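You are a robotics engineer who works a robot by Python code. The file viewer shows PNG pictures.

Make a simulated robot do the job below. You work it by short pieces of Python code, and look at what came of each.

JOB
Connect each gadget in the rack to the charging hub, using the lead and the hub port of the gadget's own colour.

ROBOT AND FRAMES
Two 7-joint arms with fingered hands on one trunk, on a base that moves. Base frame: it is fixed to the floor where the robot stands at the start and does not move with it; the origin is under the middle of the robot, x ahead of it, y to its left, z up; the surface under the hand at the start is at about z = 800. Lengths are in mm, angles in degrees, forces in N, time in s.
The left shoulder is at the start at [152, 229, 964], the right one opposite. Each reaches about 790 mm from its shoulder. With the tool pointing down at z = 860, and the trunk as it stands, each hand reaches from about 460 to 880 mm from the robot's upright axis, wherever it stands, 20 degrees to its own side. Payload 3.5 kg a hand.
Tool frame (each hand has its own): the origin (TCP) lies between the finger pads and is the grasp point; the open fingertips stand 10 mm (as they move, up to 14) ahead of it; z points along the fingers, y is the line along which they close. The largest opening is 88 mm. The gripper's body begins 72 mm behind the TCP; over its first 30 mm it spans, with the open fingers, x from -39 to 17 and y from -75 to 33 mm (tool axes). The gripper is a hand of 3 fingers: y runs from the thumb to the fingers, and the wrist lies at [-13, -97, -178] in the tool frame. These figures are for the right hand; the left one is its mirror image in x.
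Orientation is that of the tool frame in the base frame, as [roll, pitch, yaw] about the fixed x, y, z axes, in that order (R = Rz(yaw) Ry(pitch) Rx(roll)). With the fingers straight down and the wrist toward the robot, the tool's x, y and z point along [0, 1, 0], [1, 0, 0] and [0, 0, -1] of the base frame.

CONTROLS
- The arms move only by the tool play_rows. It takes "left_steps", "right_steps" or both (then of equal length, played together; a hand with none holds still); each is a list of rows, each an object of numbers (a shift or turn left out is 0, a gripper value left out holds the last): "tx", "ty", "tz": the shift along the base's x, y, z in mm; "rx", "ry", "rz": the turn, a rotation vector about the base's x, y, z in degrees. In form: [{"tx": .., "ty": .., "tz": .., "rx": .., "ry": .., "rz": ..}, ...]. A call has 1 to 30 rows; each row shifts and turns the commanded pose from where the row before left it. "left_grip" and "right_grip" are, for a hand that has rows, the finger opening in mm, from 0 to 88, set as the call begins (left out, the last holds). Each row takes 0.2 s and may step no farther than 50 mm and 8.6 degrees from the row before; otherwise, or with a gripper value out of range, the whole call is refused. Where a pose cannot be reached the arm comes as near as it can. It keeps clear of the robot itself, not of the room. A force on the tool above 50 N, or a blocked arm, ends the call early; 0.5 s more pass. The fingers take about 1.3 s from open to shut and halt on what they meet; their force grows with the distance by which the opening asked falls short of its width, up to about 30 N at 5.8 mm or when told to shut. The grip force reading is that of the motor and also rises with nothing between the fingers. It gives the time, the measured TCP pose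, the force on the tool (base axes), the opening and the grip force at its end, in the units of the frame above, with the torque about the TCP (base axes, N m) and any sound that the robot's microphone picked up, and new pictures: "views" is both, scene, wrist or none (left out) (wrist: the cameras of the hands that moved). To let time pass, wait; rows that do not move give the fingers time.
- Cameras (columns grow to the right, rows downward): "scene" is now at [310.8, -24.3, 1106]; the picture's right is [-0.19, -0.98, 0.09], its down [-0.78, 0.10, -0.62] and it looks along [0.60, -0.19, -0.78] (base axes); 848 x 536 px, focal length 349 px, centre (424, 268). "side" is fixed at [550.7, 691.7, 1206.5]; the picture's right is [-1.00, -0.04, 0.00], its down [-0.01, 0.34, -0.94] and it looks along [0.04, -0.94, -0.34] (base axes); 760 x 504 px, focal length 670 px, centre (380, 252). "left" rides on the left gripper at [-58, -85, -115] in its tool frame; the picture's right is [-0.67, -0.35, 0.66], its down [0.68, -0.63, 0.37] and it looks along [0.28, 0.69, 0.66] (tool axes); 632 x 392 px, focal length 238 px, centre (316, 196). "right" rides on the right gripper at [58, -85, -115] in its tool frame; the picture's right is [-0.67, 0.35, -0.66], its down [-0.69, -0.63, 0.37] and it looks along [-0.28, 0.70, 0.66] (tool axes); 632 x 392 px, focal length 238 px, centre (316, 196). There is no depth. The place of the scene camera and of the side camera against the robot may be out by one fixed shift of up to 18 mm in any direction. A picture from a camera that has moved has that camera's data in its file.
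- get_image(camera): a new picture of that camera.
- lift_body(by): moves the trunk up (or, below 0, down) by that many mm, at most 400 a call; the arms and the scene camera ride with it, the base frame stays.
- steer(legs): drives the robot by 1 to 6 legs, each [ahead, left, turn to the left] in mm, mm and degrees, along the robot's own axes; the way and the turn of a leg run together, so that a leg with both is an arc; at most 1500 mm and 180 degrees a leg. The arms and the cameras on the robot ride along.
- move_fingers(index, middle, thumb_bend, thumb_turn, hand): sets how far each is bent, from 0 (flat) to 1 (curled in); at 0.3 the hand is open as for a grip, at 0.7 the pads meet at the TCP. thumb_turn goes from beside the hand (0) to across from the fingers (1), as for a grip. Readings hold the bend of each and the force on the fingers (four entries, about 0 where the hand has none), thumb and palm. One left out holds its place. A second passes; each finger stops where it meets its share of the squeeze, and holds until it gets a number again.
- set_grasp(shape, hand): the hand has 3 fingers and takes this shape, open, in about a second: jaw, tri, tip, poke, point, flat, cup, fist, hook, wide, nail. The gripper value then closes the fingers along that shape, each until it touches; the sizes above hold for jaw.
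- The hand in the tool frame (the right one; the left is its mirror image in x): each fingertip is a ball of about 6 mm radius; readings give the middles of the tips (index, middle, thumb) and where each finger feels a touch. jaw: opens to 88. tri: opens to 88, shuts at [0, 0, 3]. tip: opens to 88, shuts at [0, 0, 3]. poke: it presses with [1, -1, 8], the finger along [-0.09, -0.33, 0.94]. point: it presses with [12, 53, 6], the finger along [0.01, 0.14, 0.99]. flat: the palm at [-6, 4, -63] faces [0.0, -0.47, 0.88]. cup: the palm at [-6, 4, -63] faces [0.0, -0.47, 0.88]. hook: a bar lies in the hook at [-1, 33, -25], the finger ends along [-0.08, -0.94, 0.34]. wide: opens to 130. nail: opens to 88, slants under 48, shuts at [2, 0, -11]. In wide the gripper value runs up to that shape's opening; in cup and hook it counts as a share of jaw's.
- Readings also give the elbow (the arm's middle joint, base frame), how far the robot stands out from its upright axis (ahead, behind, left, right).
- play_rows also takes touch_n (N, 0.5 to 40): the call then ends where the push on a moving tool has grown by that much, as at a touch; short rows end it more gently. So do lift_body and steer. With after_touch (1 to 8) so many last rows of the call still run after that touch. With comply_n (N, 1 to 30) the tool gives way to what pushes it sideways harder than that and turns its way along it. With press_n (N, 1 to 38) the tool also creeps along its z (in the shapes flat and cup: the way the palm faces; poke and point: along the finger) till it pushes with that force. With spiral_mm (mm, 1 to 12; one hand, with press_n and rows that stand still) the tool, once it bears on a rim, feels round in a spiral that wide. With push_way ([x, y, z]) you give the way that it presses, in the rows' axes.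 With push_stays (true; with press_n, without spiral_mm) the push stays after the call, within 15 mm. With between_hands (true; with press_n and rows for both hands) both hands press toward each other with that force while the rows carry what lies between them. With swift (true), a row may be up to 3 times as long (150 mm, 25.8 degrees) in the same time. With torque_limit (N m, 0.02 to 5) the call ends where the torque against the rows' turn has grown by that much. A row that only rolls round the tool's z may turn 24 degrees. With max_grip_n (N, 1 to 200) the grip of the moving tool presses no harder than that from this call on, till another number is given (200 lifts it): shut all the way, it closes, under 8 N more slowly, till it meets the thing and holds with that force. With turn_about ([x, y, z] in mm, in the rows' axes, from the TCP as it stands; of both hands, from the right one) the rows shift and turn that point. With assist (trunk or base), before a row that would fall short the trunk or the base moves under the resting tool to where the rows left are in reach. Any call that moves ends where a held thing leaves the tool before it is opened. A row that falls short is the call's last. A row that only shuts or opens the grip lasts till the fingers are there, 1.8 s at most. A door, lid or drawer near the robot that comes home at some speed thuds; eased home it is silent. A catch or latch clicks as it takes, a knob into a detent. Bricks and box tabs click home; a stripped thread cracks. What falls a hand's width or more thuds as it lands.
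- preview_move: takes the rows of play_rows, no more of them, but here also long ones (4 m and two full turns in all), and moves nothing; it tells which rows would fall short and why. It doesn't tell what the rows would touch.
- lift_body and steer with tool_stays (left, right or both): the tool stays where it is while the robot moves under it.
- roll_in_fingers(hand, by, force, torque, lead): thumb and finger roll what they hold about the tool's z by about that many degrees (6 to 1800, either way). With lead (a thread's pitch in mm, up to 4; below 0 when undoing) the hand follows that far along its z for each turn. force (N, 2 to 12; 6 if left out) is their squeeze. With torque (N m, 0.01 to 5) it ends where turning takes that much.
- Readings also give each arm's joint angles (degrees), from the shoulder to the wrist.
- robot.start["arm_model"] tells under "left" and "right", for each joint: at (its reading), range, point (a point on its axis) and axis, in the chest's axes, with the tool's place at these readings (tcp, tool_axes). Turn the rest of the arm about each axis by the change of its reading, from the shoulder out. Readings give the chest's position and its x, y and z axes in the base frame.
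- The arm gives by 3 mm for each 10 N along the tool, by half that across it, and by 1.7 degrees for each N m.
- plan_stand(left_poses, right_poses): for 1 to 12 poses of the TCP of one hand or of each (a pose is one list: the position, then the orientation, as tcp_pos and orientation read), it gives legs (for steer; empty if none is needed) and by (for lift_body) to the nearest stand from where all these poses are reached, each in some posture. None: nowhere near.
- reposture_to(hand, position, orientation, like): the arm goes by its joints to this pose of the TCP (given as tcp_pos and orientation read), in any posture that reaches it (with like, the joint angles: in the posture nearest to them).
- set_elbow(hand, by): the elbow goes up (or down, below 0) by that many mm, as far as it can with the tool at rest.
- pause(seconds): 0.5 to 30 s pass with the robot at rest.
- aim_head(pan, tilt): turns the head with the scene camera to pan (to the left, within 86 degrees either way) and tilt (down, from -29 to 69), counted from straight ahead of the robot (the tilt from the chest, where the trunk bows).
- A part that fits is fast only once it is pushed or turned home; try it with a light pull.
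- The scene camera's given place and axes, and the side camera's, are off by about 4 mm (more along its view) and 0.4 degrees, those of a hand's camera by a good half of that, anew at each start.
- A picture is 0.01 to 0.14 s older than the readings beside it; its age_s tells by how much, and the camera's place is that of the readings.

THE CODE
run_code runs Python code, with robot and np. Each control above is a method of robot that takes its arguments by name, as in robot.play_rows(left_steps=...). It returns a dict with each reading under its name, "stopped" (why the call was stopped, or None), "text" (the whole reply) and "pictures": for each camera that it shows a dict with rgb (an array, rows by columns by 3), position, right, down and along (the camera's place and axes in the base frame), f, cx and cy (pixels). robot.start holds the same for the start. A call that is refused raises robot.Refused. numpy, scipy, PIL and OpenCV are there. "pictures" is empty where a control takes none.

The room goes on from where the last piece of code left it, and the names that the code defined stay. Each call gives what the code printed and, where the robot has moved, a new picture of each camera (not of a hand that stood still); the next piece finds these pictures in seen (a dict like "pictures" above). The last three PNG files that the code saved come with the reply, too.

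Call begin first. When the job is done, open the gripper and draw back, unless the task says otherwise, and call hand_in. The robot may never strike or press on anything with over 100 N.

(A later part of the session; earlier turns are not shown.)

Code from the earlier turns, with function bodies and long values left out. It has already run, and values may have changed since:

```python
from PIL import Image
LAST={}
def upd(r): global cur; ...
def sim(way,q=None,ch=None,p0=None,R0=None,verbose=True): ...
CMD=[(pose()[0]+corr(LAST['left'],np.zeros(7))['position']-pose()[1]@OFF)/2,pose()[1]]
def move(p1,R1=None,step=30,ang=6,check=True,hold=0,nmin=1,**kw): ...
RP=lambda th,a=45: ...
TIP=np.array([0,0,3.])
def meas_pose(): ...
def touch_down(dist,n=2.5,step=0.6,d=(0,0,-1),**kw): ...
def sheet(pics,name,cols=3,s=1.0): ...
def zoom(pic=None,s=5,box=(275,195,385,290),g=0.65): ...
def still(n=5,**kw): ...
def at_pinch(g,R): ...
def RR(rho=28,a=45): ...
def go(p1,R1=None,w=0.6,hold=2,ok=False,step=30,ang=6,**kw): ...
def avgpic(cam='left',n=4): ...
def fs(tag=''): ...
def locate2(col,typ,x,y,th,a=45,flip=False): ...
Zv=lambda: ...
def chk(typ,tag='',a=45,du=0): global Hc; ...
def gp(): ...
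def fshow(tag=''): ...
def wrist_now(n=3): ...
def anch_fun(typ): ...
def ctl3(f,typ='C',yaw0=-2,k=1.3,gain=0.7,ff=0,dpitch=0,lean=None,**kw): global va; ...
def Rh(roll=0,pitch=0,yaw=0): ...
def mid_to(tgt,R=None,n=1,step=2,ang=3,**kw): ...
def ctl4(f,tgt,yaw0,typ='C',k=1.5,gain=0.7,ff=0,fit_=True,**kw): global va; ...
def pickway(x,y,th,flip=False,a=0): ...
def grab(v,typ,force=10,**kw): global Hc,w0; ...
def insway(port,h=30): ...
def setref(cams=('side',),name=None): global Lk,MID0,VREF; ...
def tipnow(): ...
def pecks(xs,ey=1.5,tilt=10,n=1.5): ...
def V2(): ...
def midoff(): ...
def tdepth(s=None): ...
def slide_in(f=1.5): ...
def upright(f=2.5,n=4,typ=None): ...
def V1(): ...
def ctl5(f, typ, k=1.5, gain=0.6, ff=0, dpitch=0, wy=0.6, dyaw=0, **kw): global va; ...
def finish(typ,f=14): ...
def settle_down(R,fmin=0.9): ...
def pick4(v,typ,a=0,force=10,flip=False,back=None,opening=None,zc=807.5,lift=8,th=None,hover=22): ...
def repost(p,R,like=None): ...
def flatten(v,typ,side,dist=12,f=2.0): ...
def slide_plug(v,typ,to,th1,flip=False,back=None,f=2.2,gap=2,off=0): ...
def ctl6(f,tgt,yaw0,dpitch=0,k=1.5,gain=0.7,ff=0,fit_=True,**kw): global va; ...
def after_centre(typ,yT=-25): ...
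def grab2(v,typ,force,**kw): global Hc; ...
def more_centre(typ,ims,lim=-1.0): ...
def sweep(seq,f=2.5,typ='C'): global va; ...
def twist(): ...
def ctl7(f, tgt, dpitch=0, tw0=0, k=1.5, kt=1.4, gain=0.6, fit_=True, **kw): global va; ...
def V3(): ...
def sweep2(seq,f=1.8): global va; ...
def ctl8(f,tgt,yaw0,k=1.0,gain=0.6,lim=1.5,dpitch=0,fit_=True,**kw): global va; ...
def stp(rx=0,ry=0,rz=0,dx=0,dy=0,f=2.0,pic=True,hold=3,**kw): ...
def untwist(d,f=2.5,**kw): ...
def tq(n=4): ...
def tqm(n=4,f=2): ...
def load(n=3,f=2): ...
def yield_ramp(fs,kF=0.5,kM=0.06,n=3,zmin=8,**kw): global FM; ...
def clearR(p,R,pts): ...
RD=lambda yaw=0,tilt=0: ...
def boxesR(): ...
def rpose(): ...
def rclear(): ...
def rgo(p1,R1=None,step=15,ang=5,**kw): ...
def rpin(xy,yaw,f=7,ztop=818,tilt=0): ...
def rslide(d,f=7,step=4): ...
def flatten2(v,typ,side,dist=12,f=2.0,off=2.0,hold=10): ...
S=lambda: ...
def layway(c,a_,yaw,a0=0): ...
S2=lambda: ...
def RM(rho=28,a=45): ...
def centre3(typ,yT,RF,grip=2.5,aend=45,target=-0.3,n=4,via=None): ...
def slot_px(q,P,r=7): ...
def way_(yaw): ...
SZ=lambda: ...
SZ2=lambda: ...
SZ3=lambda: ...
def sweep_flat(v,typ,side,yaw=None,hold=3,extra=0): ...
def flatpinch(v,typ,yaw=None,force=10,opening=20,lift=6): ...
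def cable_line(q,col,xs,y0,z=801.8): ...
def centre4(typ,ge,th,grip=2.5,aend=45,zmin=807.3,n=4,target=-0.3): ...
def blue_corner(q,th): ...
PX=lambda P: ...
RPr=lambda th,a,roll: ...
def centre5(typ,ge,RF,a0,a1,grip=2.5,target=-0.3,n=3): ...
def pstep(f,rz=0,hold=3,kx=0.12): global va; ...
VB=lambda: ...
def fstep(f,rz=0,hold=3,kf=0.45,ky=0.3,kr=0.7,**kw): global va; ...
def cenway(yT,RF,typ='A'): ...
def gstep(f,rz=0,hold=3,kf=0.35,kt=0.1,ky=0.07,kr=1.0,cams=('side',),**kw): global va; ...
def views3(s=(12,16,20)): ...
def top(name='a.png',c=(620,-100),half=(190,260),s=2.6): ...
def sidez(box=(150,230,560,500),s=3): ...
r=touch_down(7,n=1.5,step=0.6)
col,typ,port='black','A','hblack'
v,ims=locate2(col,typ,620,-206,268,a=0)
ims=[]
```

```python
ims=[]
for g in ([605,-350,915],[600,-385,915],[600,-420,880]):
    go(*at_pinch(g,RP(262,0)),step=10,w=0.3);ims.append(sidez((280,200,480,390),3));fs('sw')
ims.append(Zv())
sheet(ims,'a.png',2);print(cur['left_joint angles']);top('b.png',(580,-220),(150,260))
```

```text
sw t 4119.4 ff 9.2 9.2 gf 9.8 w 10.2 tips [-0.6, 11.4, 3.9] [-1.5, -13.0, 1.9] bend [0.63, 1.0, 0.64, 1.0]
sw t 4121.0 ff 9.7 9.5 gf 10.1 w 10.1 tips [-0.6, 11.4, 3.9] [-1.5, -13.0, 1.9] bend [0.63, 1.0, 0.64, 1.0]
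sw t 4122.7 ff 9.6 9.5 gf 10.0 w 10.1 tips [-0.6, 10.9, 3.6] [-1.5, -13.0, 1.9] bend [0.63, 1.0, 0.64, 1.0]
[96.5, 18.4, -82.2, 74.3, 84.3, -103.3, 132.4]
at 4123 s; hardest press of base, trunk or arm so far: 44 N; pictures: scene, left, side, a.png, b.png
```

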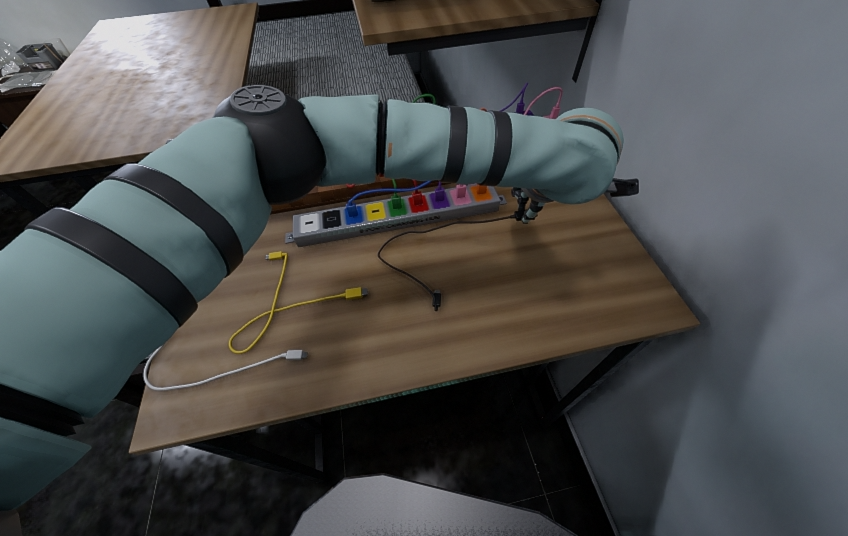

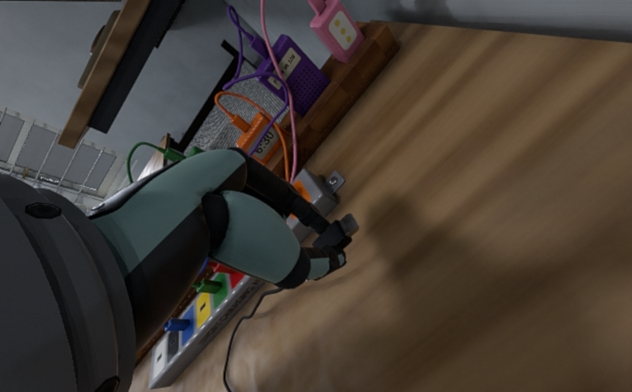

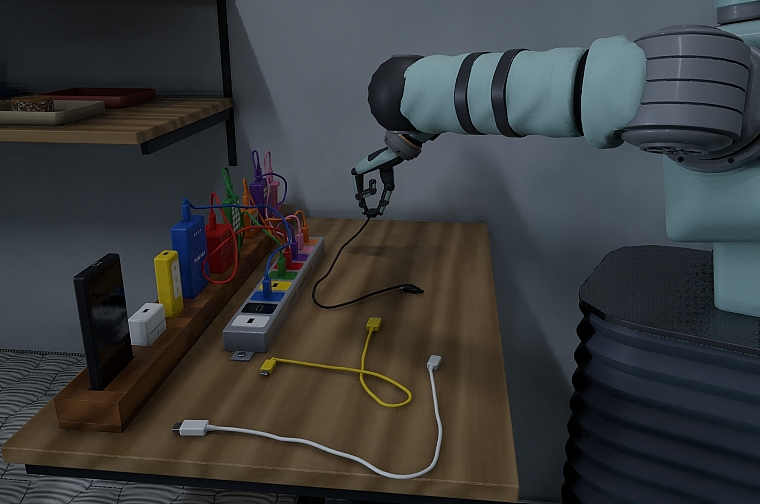

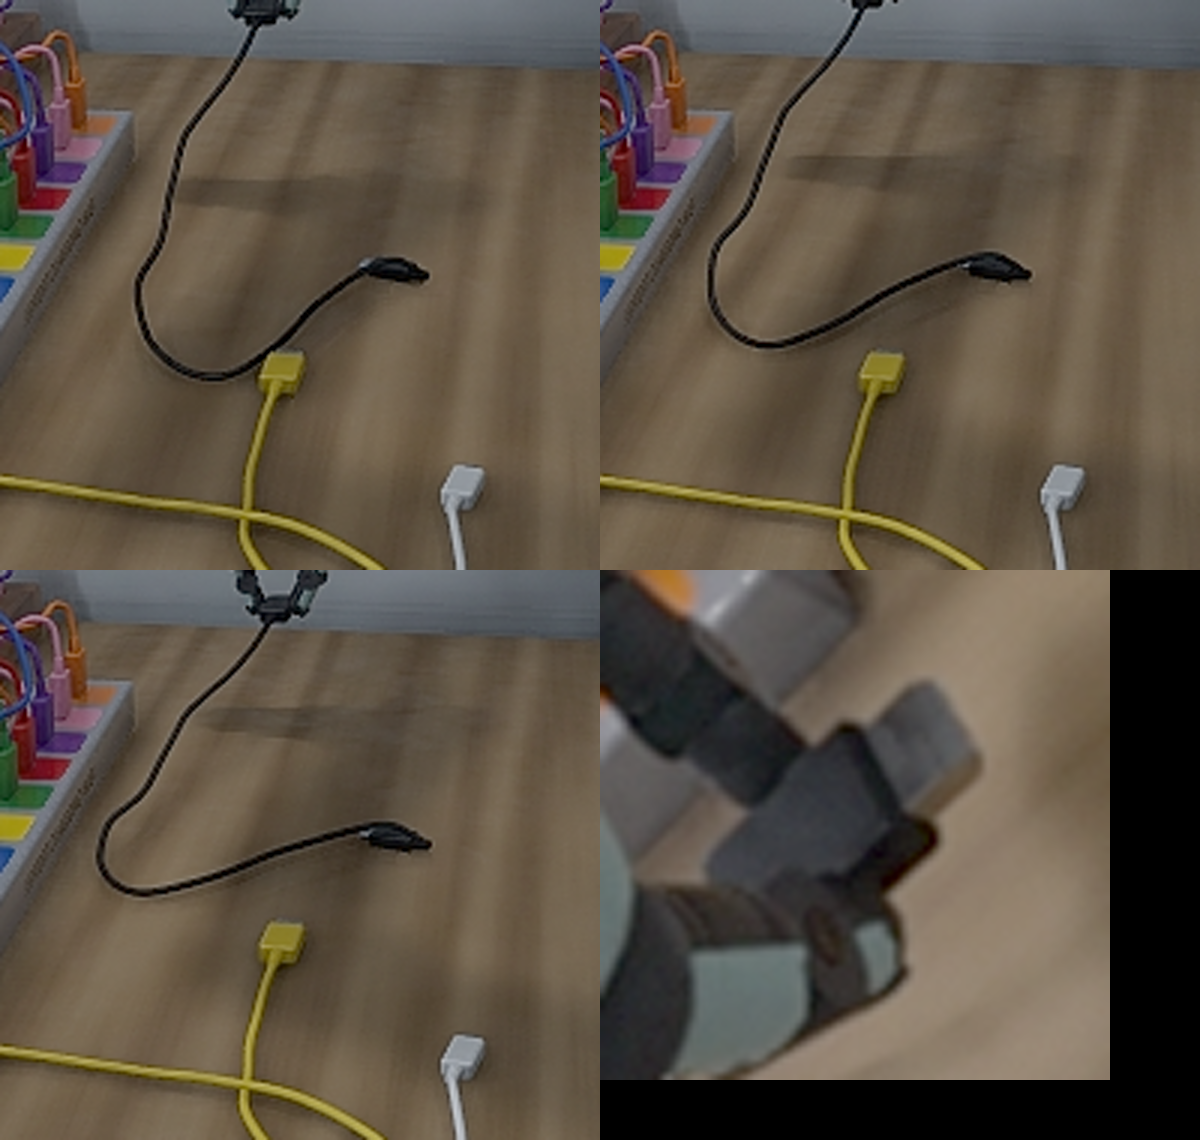

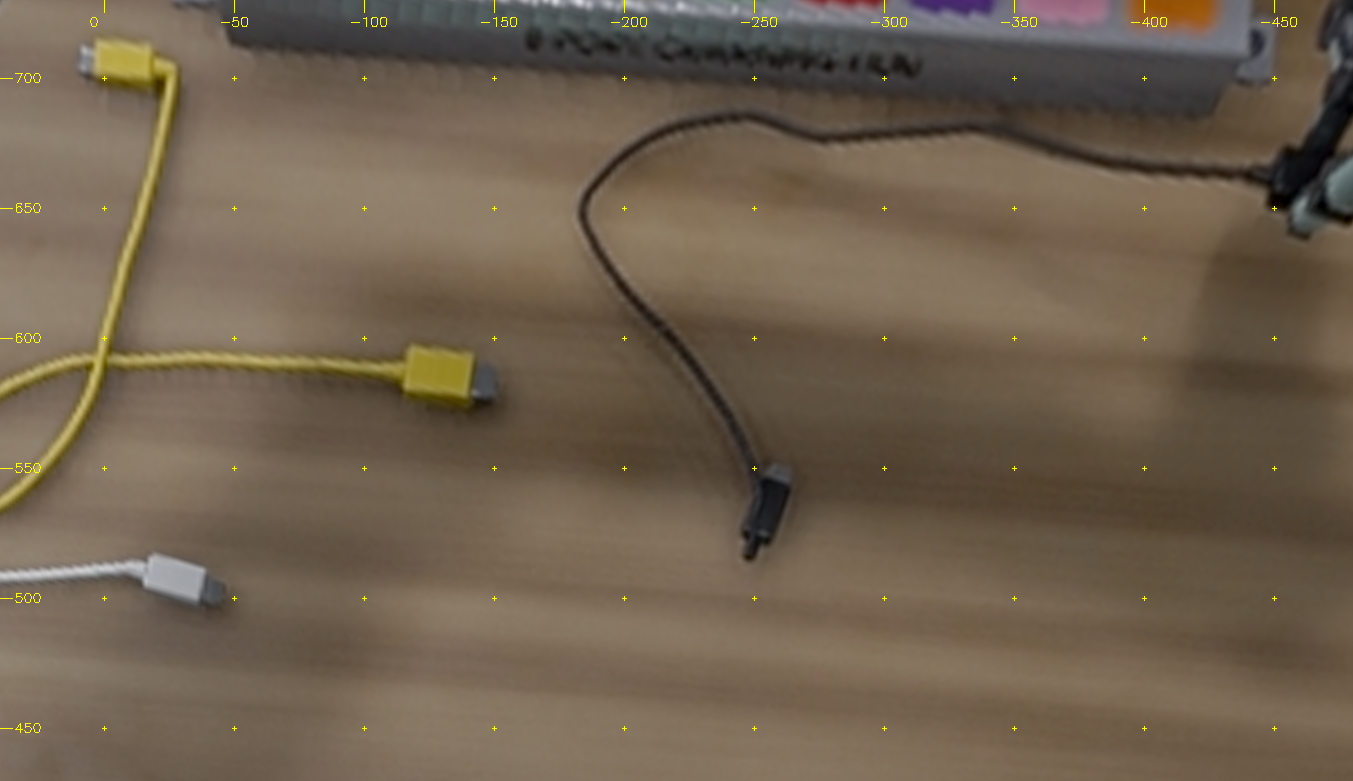

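```python
go(*at_pinch([590,-415,835],RP(260,0)),step=10,w=0.3)
go(*at_pinch([585,-410,813],RP(258,0)),step=5,w=0.3)
r=touch_down(8,n=1.5,step=0.6);print(r['stopped'],(meas_pose()[0]+CMD[1]@TIP))
still(4,left_grip=0,max_grip_n=2)
still(6,left_grip=24,max_grip_n=200);go(CMD[0]+[0,0,45],step=10)
go(*at_pinch([590,-260,865],RP(190,0)))
top('b.png',(580,-250),(150,260))
Image.fromarray(zoom(avgpic(n=2),2,(200,0,632,392),0.7)).save('a.png')
```

```text
stopped in row 12 (left hand): the force on the tool changed by as much as was asked; the commanded pose now lies on the row's line, as far along as the tool got [ 585.7  -409.33  807.87]
at 4138 s; hardest press of base, trunk or arm so far: 44 N; pictures: scene, left, side, b.png, a.png
```

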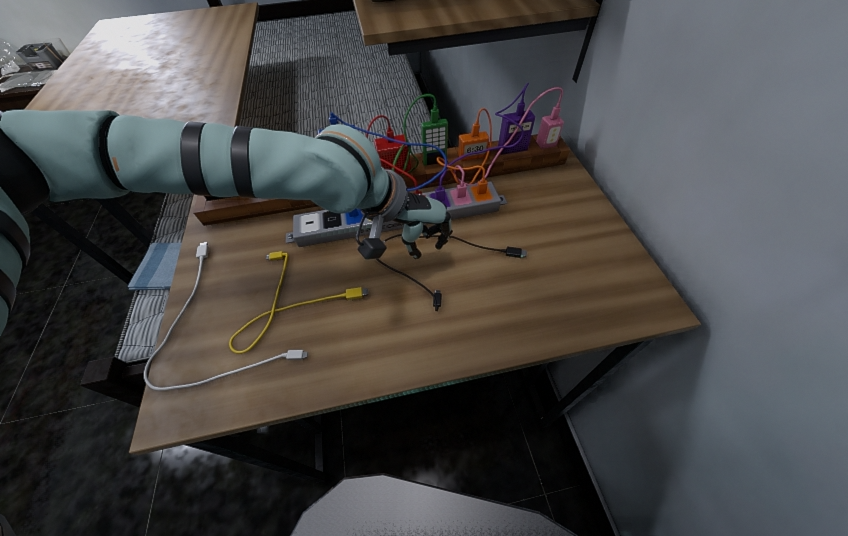

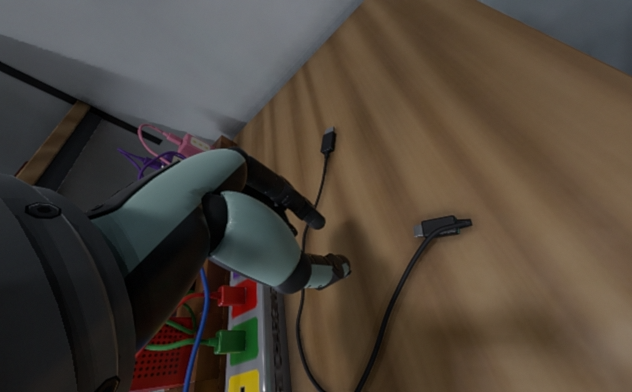

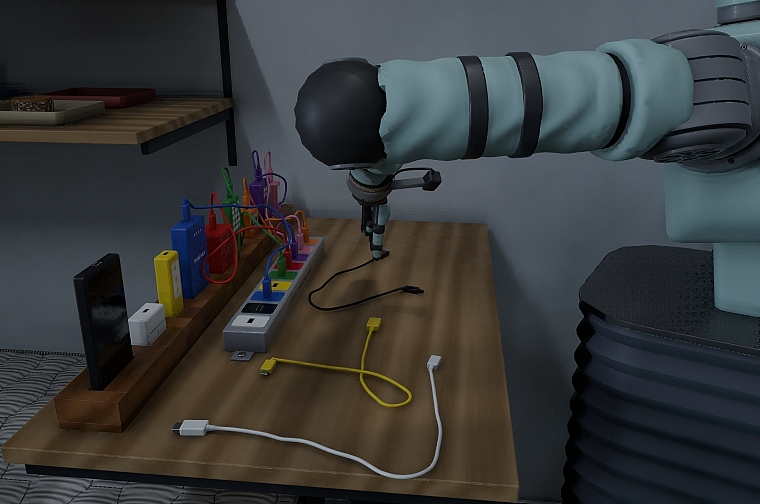

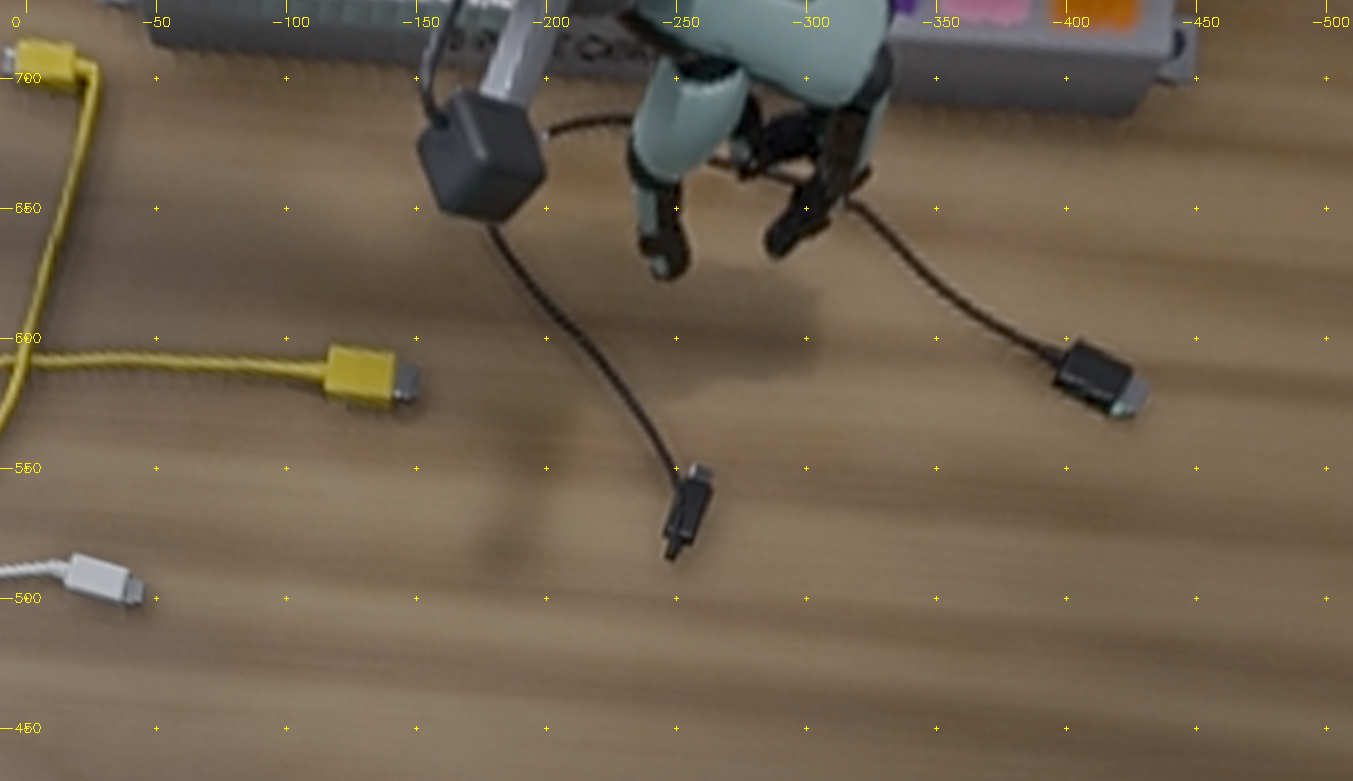

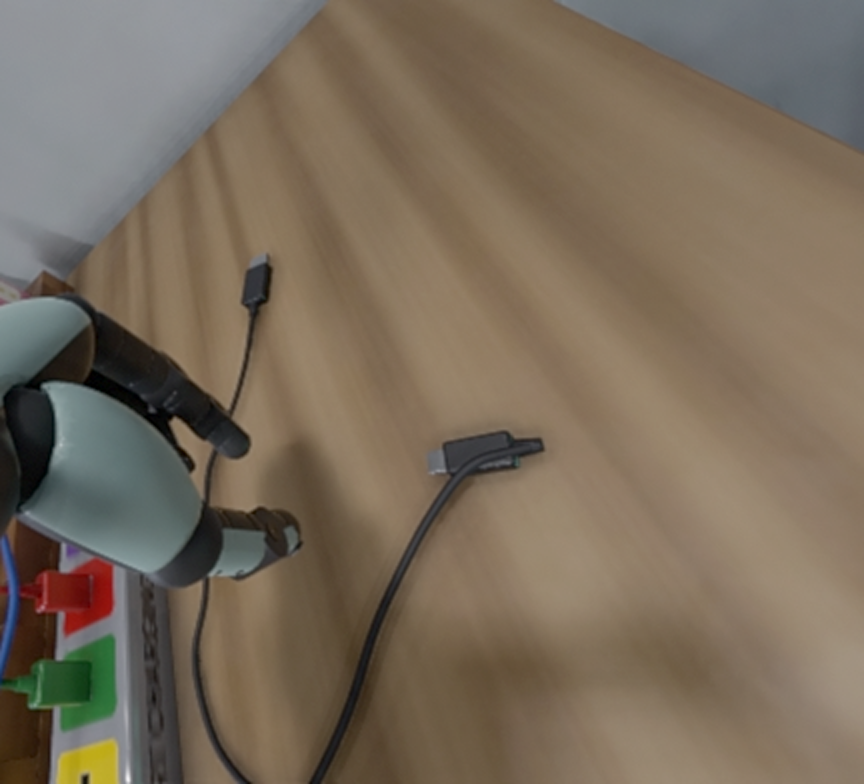

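```python
col,typ,port='yellow','A','hyellow'
way=[at_pinch([590,-130,880],RP(240,0))]+pickway(583,-143,268)+cenway(-90,RR)+[at_pinch([690,-150,870],RR(16,15)[0]),at_pinch([680,-170,885],RP(225,-12)),at_pinch([690,-190,890],RP(192,-33))]+insway(port,45)
_=sim(way)
go(*at_pinch([590,-150,885],RP(235,0)))
v,ims=locate2(col,typ,583,-143,268,a=0)
sheet(ims+[LAST['left']],'a.png',2);print(cur['left_joint angles'])
```

```text
[ 590. -130.  883.] q [ 77.  79. -79. 138.  65. -83. 112.] err 0.0 elb [ 562.  201. 1140.] (72.6, 'table', 'h12')
   [ 583.45 -130.01  860.5 ] q [  79.   66.  -84.  135.   79. -113.  155.] err 0.0 elb [ 584.  145. 1116.] (63.5, 'table', 'h12')
   [ 583.45 -130.01  810.5 ] q [  73.   63.  -87.  131.   69. -110.  155.] err 0.0 elb [ 582.  140. 1082.] (13.5, 'table', 'h12')
   [ 696.89 -141.42  847.08] q [  73.   62.  -90.  121.   42. -112.  153.] err 0.0 elb [ 583.  138. 1081.] (13.5, 'table', 'h12')
   [ 701.58 -141.76  838.25] q [  73.   61.  -91.  119.   41. -110.  153.] err 0.2 elb [ 583.  136. 1078.] (13.5, 'table', 'h12')
   [ 703.08 -139.75  835.7 ] q [ 40.  74. -66. 114. -27. -50. 169.] err 0.2 elb [ 517.  248. 1035.] (7.4, 'hub', 'h10')
   [ 689.26 -149.17  872.79] q [ 63.  72. -71. 125.  41. -87. 138.] err 0.2 elb [ 562.  196. 1084.] (7.4, 'hub', 'h10')
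   [ 679.56 -170.44  887.93] q [ 82.  70. -80. 117.  67. -74.  79.] err 0.2 elb [ 580.  159. 1136.] (7.4, 'hub', 'h10')
   [ 688.4  -190.34  892.52] q [ 81.  71. -83. 119.  51. -60.  46.] err 0.2 elb [ 580.  161. 1134.] (7.4, 'hub', 'h10')
   [ 727.31 -201.79  877.87] q [ 77.  71. -84. 111.  33. -40.  28.] err 0.2 elb [ 577.  167. 1119.] (7.4, 'hub', 'h10')
   [ 727.28 -202.12  850.85] q [ 81.  66. -90. 108.  40. -46.  24.] err 0.2 elb [ 586.  140. 1119.] (7.4, 'hub', 'h10')
   [ 728.06 -201.93  851.42] q [ 90.  67. -99. 100.  70. -26.   4.] err 0.2 elb [ 586.  135. 1154.] (7.4, 'hub', 'h10')
   [ 728.07 -201.69  845.42] q [ 78.  69. -87. 103.  48. -27.  25.] err 0.2 elb [ 579.  161. 1116.] (7.4, 'hub', 'h10')
detect 0.9 [ 581.2 -145.7] 263
fit6 [ 581.81 -145.66  804.28  260.73   -3.24    3.98] sd [0.19 0.07 0.39 0.28 0.56 0.54] shifts [-0.38 -0.38  0.71  0.05  1.51  0.12]
[75.9, 75.9, -84.0, 140.8, 73.1, -107.4, 150.3]
at 4142 s; hardest press of base, trunk or arm so far: 44 N; pictures: scene, left, side, a.png
```

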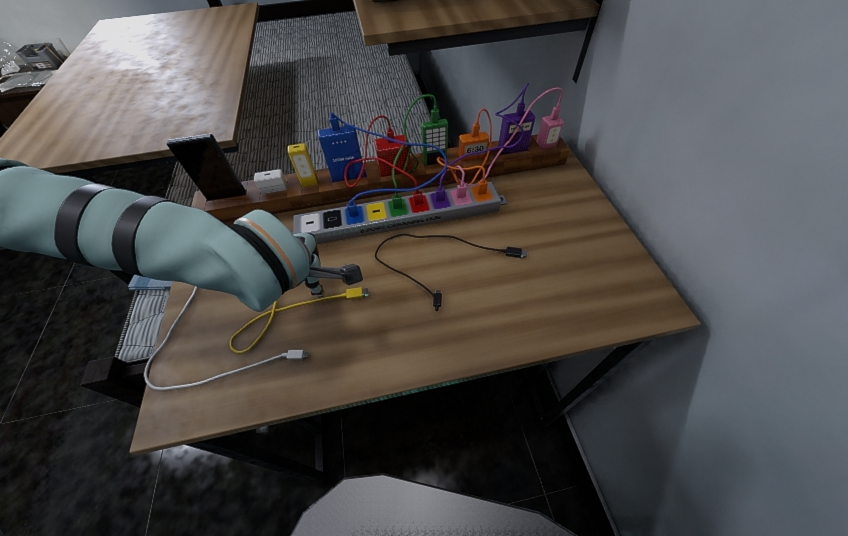

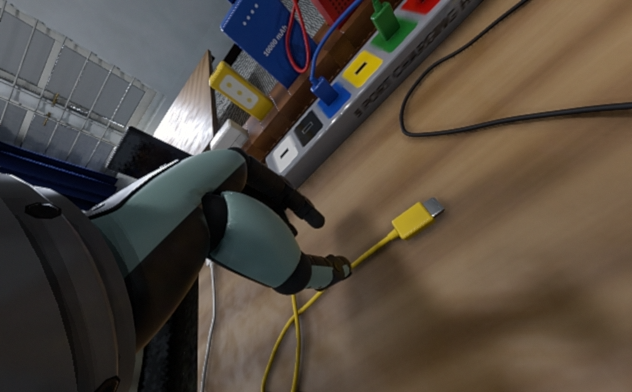

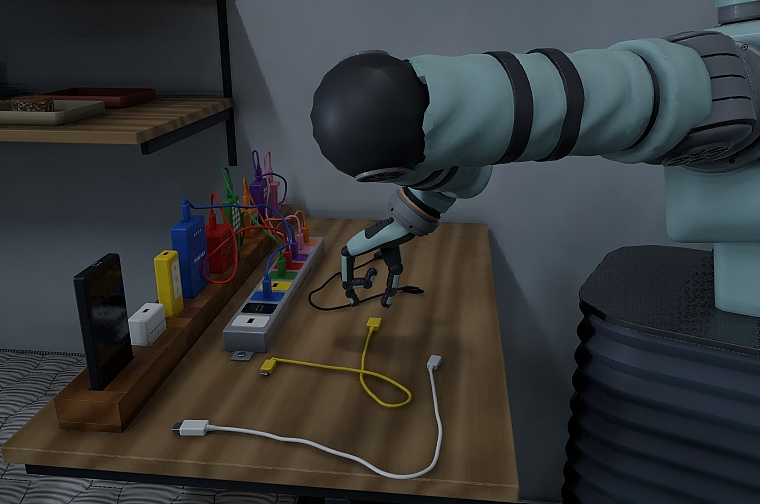

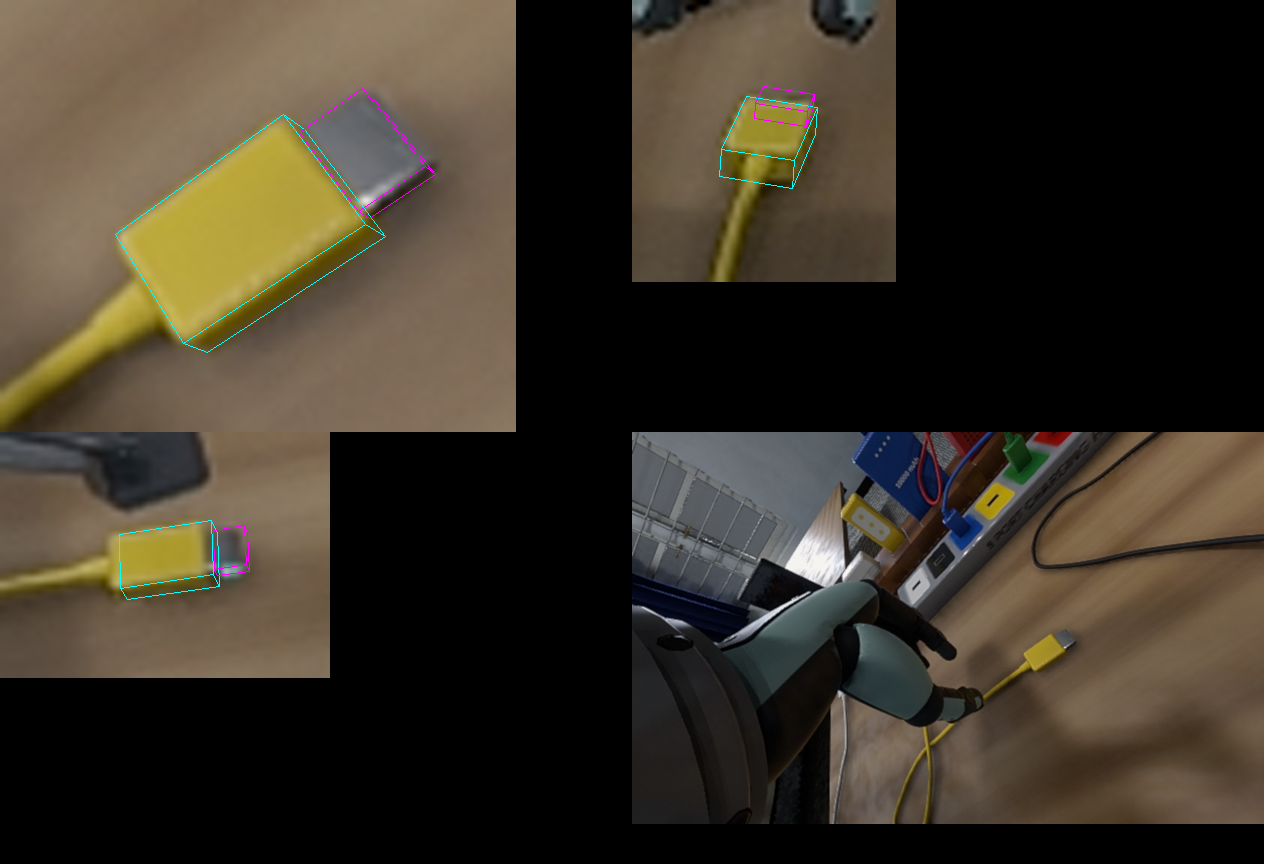

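```python
v[3]=262.5
grab(v,'A',force=10,opening=23)
for yT in (-60,-100,-120):
    print(yT);_=sim([at_pinch([640,-140,850],RP(265,0))]+cenway(yT,RR))
sheet([Zv(),sidez((280,280,480,400),4)],'a.png',2)
```

```text
down: pinch z 806.6 [0.41, 0.06, 2.06] [0.8, 0.1, 0.1, 0.0, 0.9, 0.0]
shut t 4150.6 ff 11.1 10.2 gf 9.3 w 11.7 tips [-1.0, 11.6, 2.7] [-0.1, -11.9, 1.5] bend [0.64, 1.0, 0.65, 1.0]
lifted t 4151.7 ff 10.2 10.2 gf 9.8 w 11.7 tips [-1.0, 11.6, 2.7] [-0.1, -11.9, 1.5] bend [0.64, 1.0, 0.65, 1.0]
hand [ 0.5  0.7 -2.4 -2.9 -1.2 -2. ] [[-1.0, 11.6, 2.7], [7.0, -2.0, -48.9], [-0.1, -11.9, 1.5]]
-60
   [ 640. -140.  853.] q [  77.   68.  -81.  125.   72. -100.  137.] err 0.0 elb [ 582.  154. 1113.] (32.6, 'table', 'h12')
   [ 699.09 -111.5   847.08] q [  69.   68.  -87.  124.   38. -109.  150.] err 0.0 elb [ 573.  170. 1080.] (25.8, 'hub', 'h12')
   [ 703.77 -111.84  838.25] q [  68.   67.  -88.  122.   36. -107.  150.] err 0.2 elb [ 573.  168. 1077.] (18.0, 'hub', 'h12')
   [ 705.28 -109.83  835.7 ] q [ 30.  76. -57. 114. -32. -45. 169.] err 0.2 elb [ 497.  272. 1035.] (7.4, 'hub', 'h10')
-100
   [ 640. -140.  853.] q [  77.   68.  -81.  125.   72. -100.  137.] err 0.0 elb [ 582.  154. 1113.] (32.6, 'table', 'h12')
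   [ 696.16 -151.39  847.08] q [  72.   60.  -88.  120.   43. -113.  152.] err 0.0 elb [ 583.  132. 1071.] (25.8, 'hub', 'h12')
   [ 700.84 -151.74  838.25] q [  71.   60.  -88.  118.   41. -112.  151.] err 0.2 elb [ 583.  131. 1067.] (18.0, 'hub', 'h12')
   [ 702.35 -149.72  835.7 ] q [ 42.  73. -68. 114. -25. -52. 169.] err 0.2 elb [ 524.  240. 1035.] (7.4, 'hub', 'h10')
-120
   [ 640. -140.  853.] q [  77.   68.  -81.  125.   72. -100.  137.] err 0.0 elb [ 582.  154. 1113.] (32.6, 'table', 'h12')
   [ 694.7  -171.34  847.08] q [  73.   57.  -88.  117.   45. -115.  152.] err 0.0 elb [ 586.  113. 1067.] (25.8, 'hub', 'h12')
   [ 699.38 -171.68  838.25] q [  73.   56.  -88.  116.   43. -113.  152.] err 0.2 elb [ 586.  111. 1064.] (18.0, 'hub', 'h12')
   [ 700.88 -169.67  835.7 ] q [ 47.  70. -73. 113. -22. -55. 169.] err 0.2 elb [ 535.  223. 1033.] (7.4, 'hub', 'h10')
at 4153 s; hardest press of base, trunk or arm so far: 44 N; pictures: scene, left, side, a.png
```

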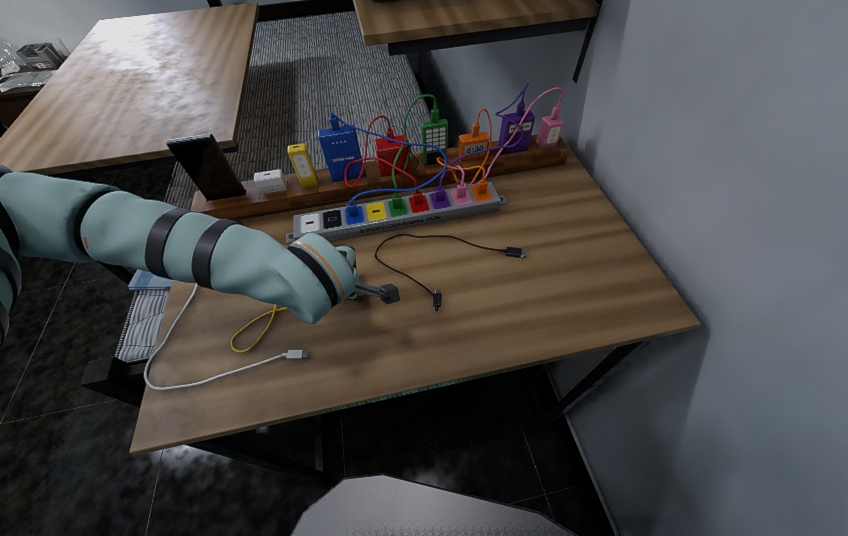

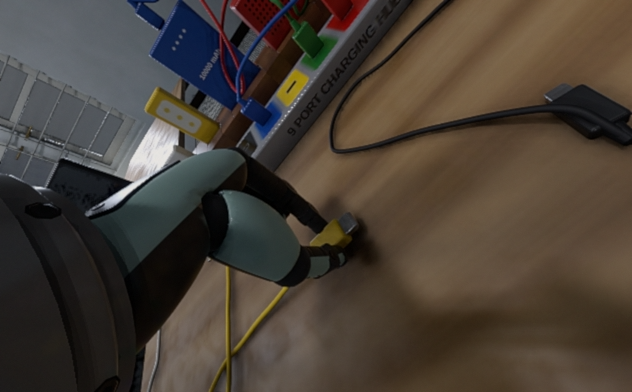

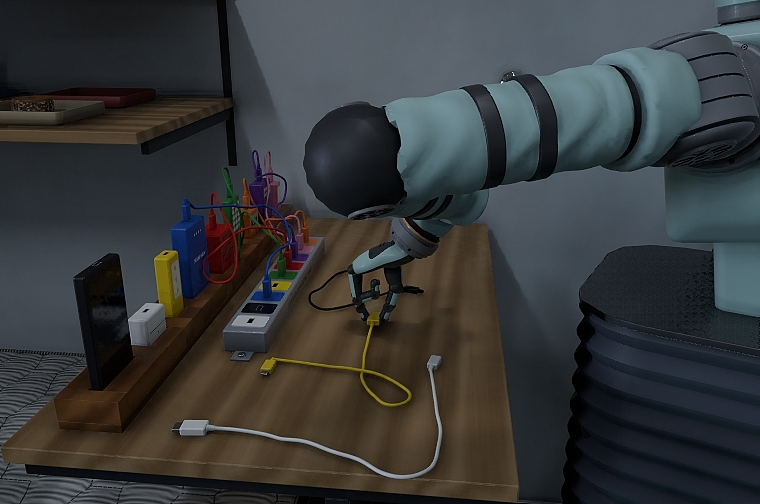

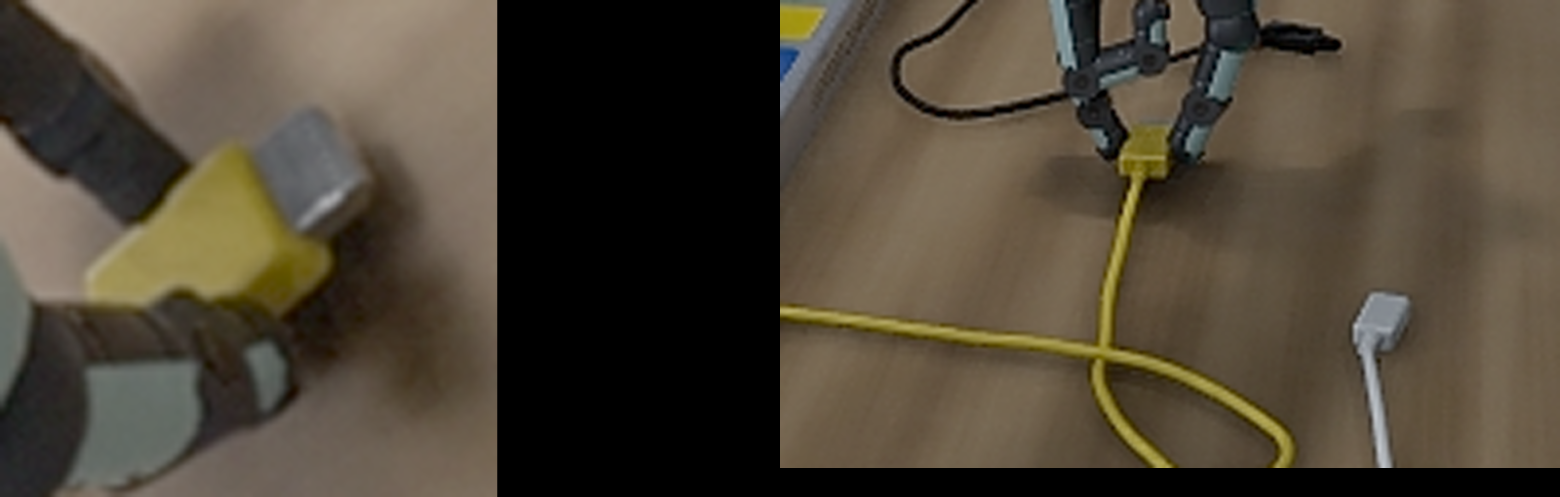

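```python
ims=centre3('A',-130,RR,aend=43,target=-1.5,via=at_pinch([640,-160,850],RP(265,0)))
sheet(ims,'a.png',3);print(cur['left_joint angles'])
```

```text
over t 4156.2 ff 10.1 gf 9.8 w 11.6 hand [ 0.5  0.8 -2.2 -8.5  0.7  1.9] tips [-1.0, 11.6, 2.7] [-1.2, -12.4, 1.1]
contact at 1.3 True
loose t 4160.4 ff 3.7 gf 2.9 w 10.7 hand [-0.2  0.7 -2.5 -7.2  6.   2. ] tips [0.1, 11.6, 4.1] [0.0, -14.2, 2.6]
a 10 F 2.3 t 4161.7 ff 3.5 gf 2.4 w 13.9 hand [-0.6  0.6 -1.5 -1.2  1.2 -0.3] tips [-0.9, 12.5, 3.5] [0.0, -14.2, 2.6]
a 21 F 1.0 t 4163.0 ff 3.1 gf 2.3 w 13.9 hand [-0.3  0.5 -1.6 -3.9 -5.1 -3.6] tips [-0.9, 12.5, 3.5] [0.0, -14.2, 2.6]
a 32 F 1.0 t 4164.5 ff 2.7 gf 2.1 w 13.9 hand [-0.   0.1 -0.9 -4.9 -2.5 -1.1] tips [-0.9, 12.5, 3.5] [0.0, -14.2, 2.6]
a 43 F 2.1 t 4165.9 ff 3.3 gf 3.0 w 14.0 hand [ 0.2  0.1  0.3 -3.9  0.6  0.6] tips [-0.9, 12.5, 3.5] [-1.2, -13.5, 2.6]
[44.6, 68.4, -68.1, 114.1, -17.6, -56.2, 162.0]
at 4166 s; hardest press of base, trunk or arm so far: 44 N; pictures: scene, left, side, a.png
```

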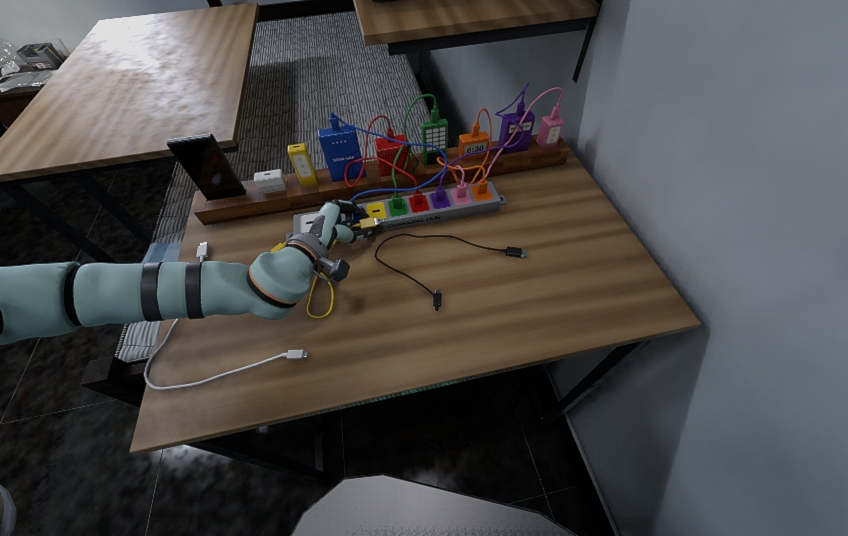

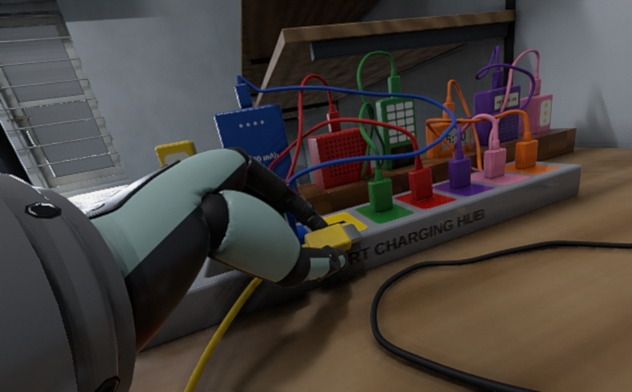

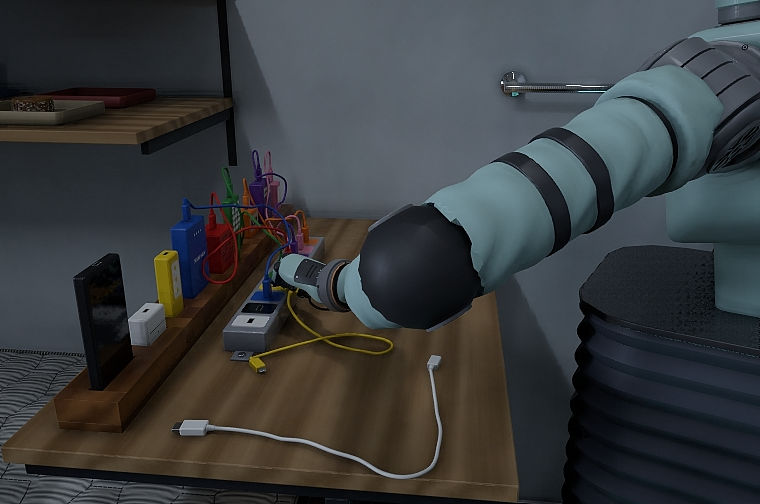

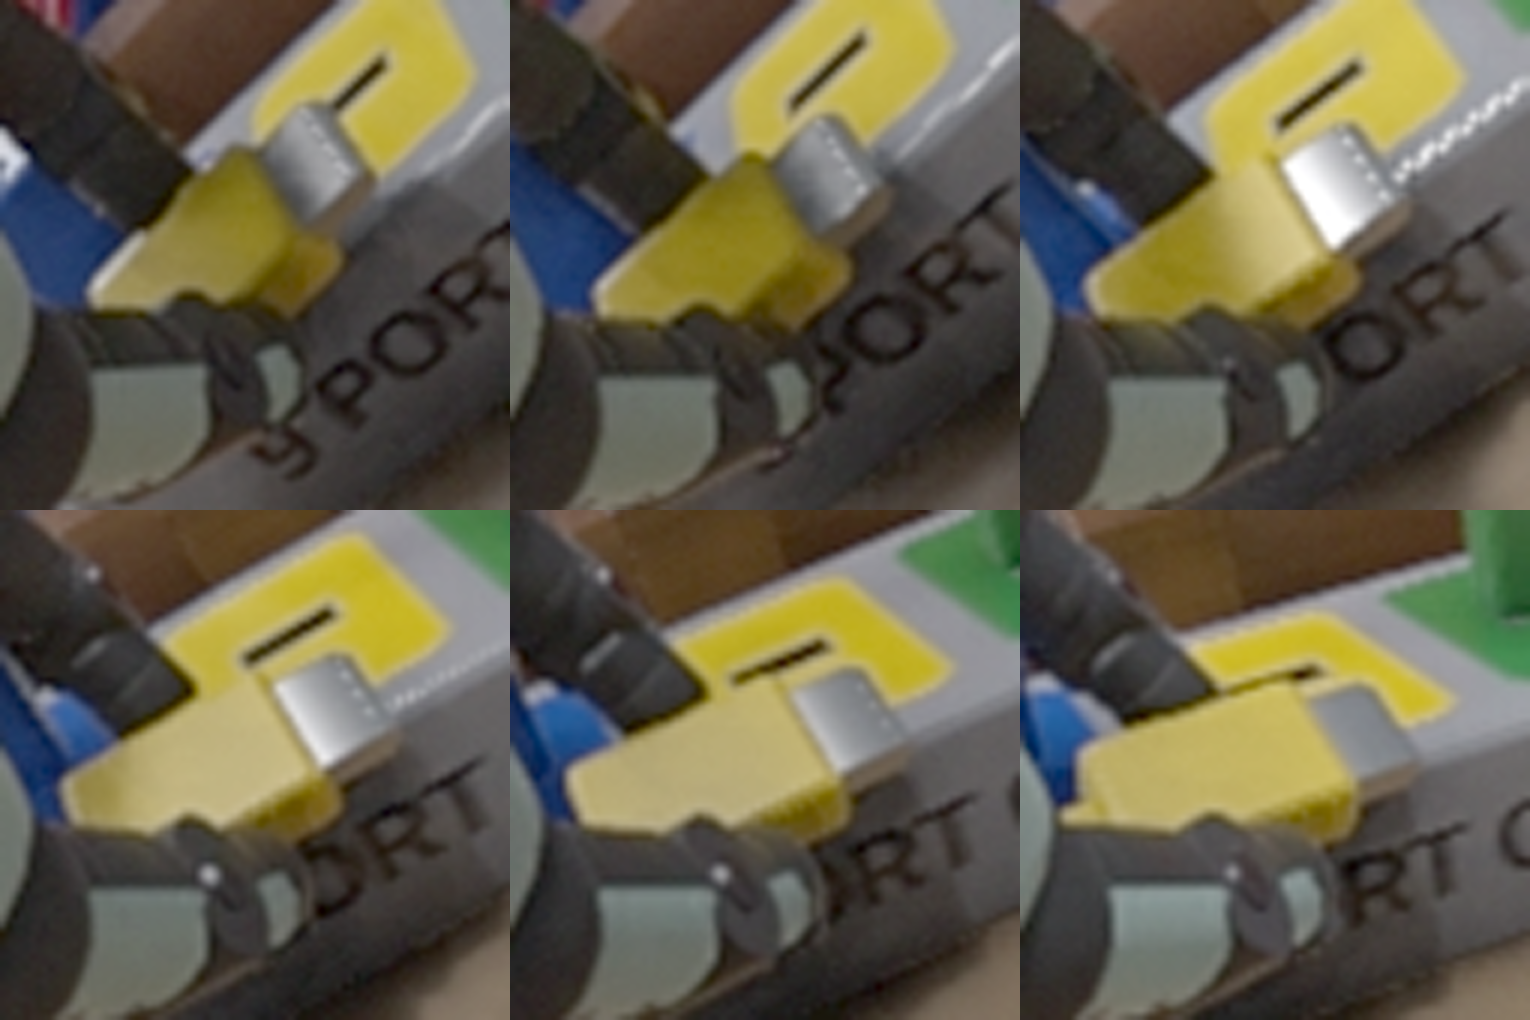

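```python
uc=RR()[1]
still(6,left_grip=0,max_grip_n=10);ims=[Zv()];chk(typ,'firm')
move(CMD[0]+uc*14,step=3,hold=2,views='wrist');chk(typ,'lift');ims.append(Zv())
go(*at_pinch([680,-175,868],RR(16,15)[0]),step=10,ang=6,w=0.3);chk(typ,'w1');ims.append(Zv())
sheet(ims+[sidez((200,230,460,400),2.5)],'a.png',2);print(cur['left_joint angles'])
```

```text
firm t 4167.2 ff 9.7 gf 9.4 w 11.7 hand [-0.1  0.1  0.9 -6.9 -1.4  0.1] tips [-0.9, 12.5, 3.5] [-1.4, -12.3, 1.9]
lift t 4168.7 ff 9.9 gf 9.8 w 11.6 hand [-0.4  0.2  0.3 -5.5 -5.6 -1.6] tips [-0.9, 12.5, 3.5] [0.3, -11.6, 2.0]
w1 t 4170.7 ff 10.0 gf 9.7 w 11.6 hand [-0.   0.3 -0.7 -3.2 -8.8 -0.9] tips [-0.9, 12.5, 3.5] [0.3, -11.6, 2.0]
[55.3, 64.3, -59.8, 124.6, 42.8, -94.8, 133.6]
at 4171 s; hardest press of base, trunk or arm so far: 44 N; pictures: scene, left, side, a.png
```

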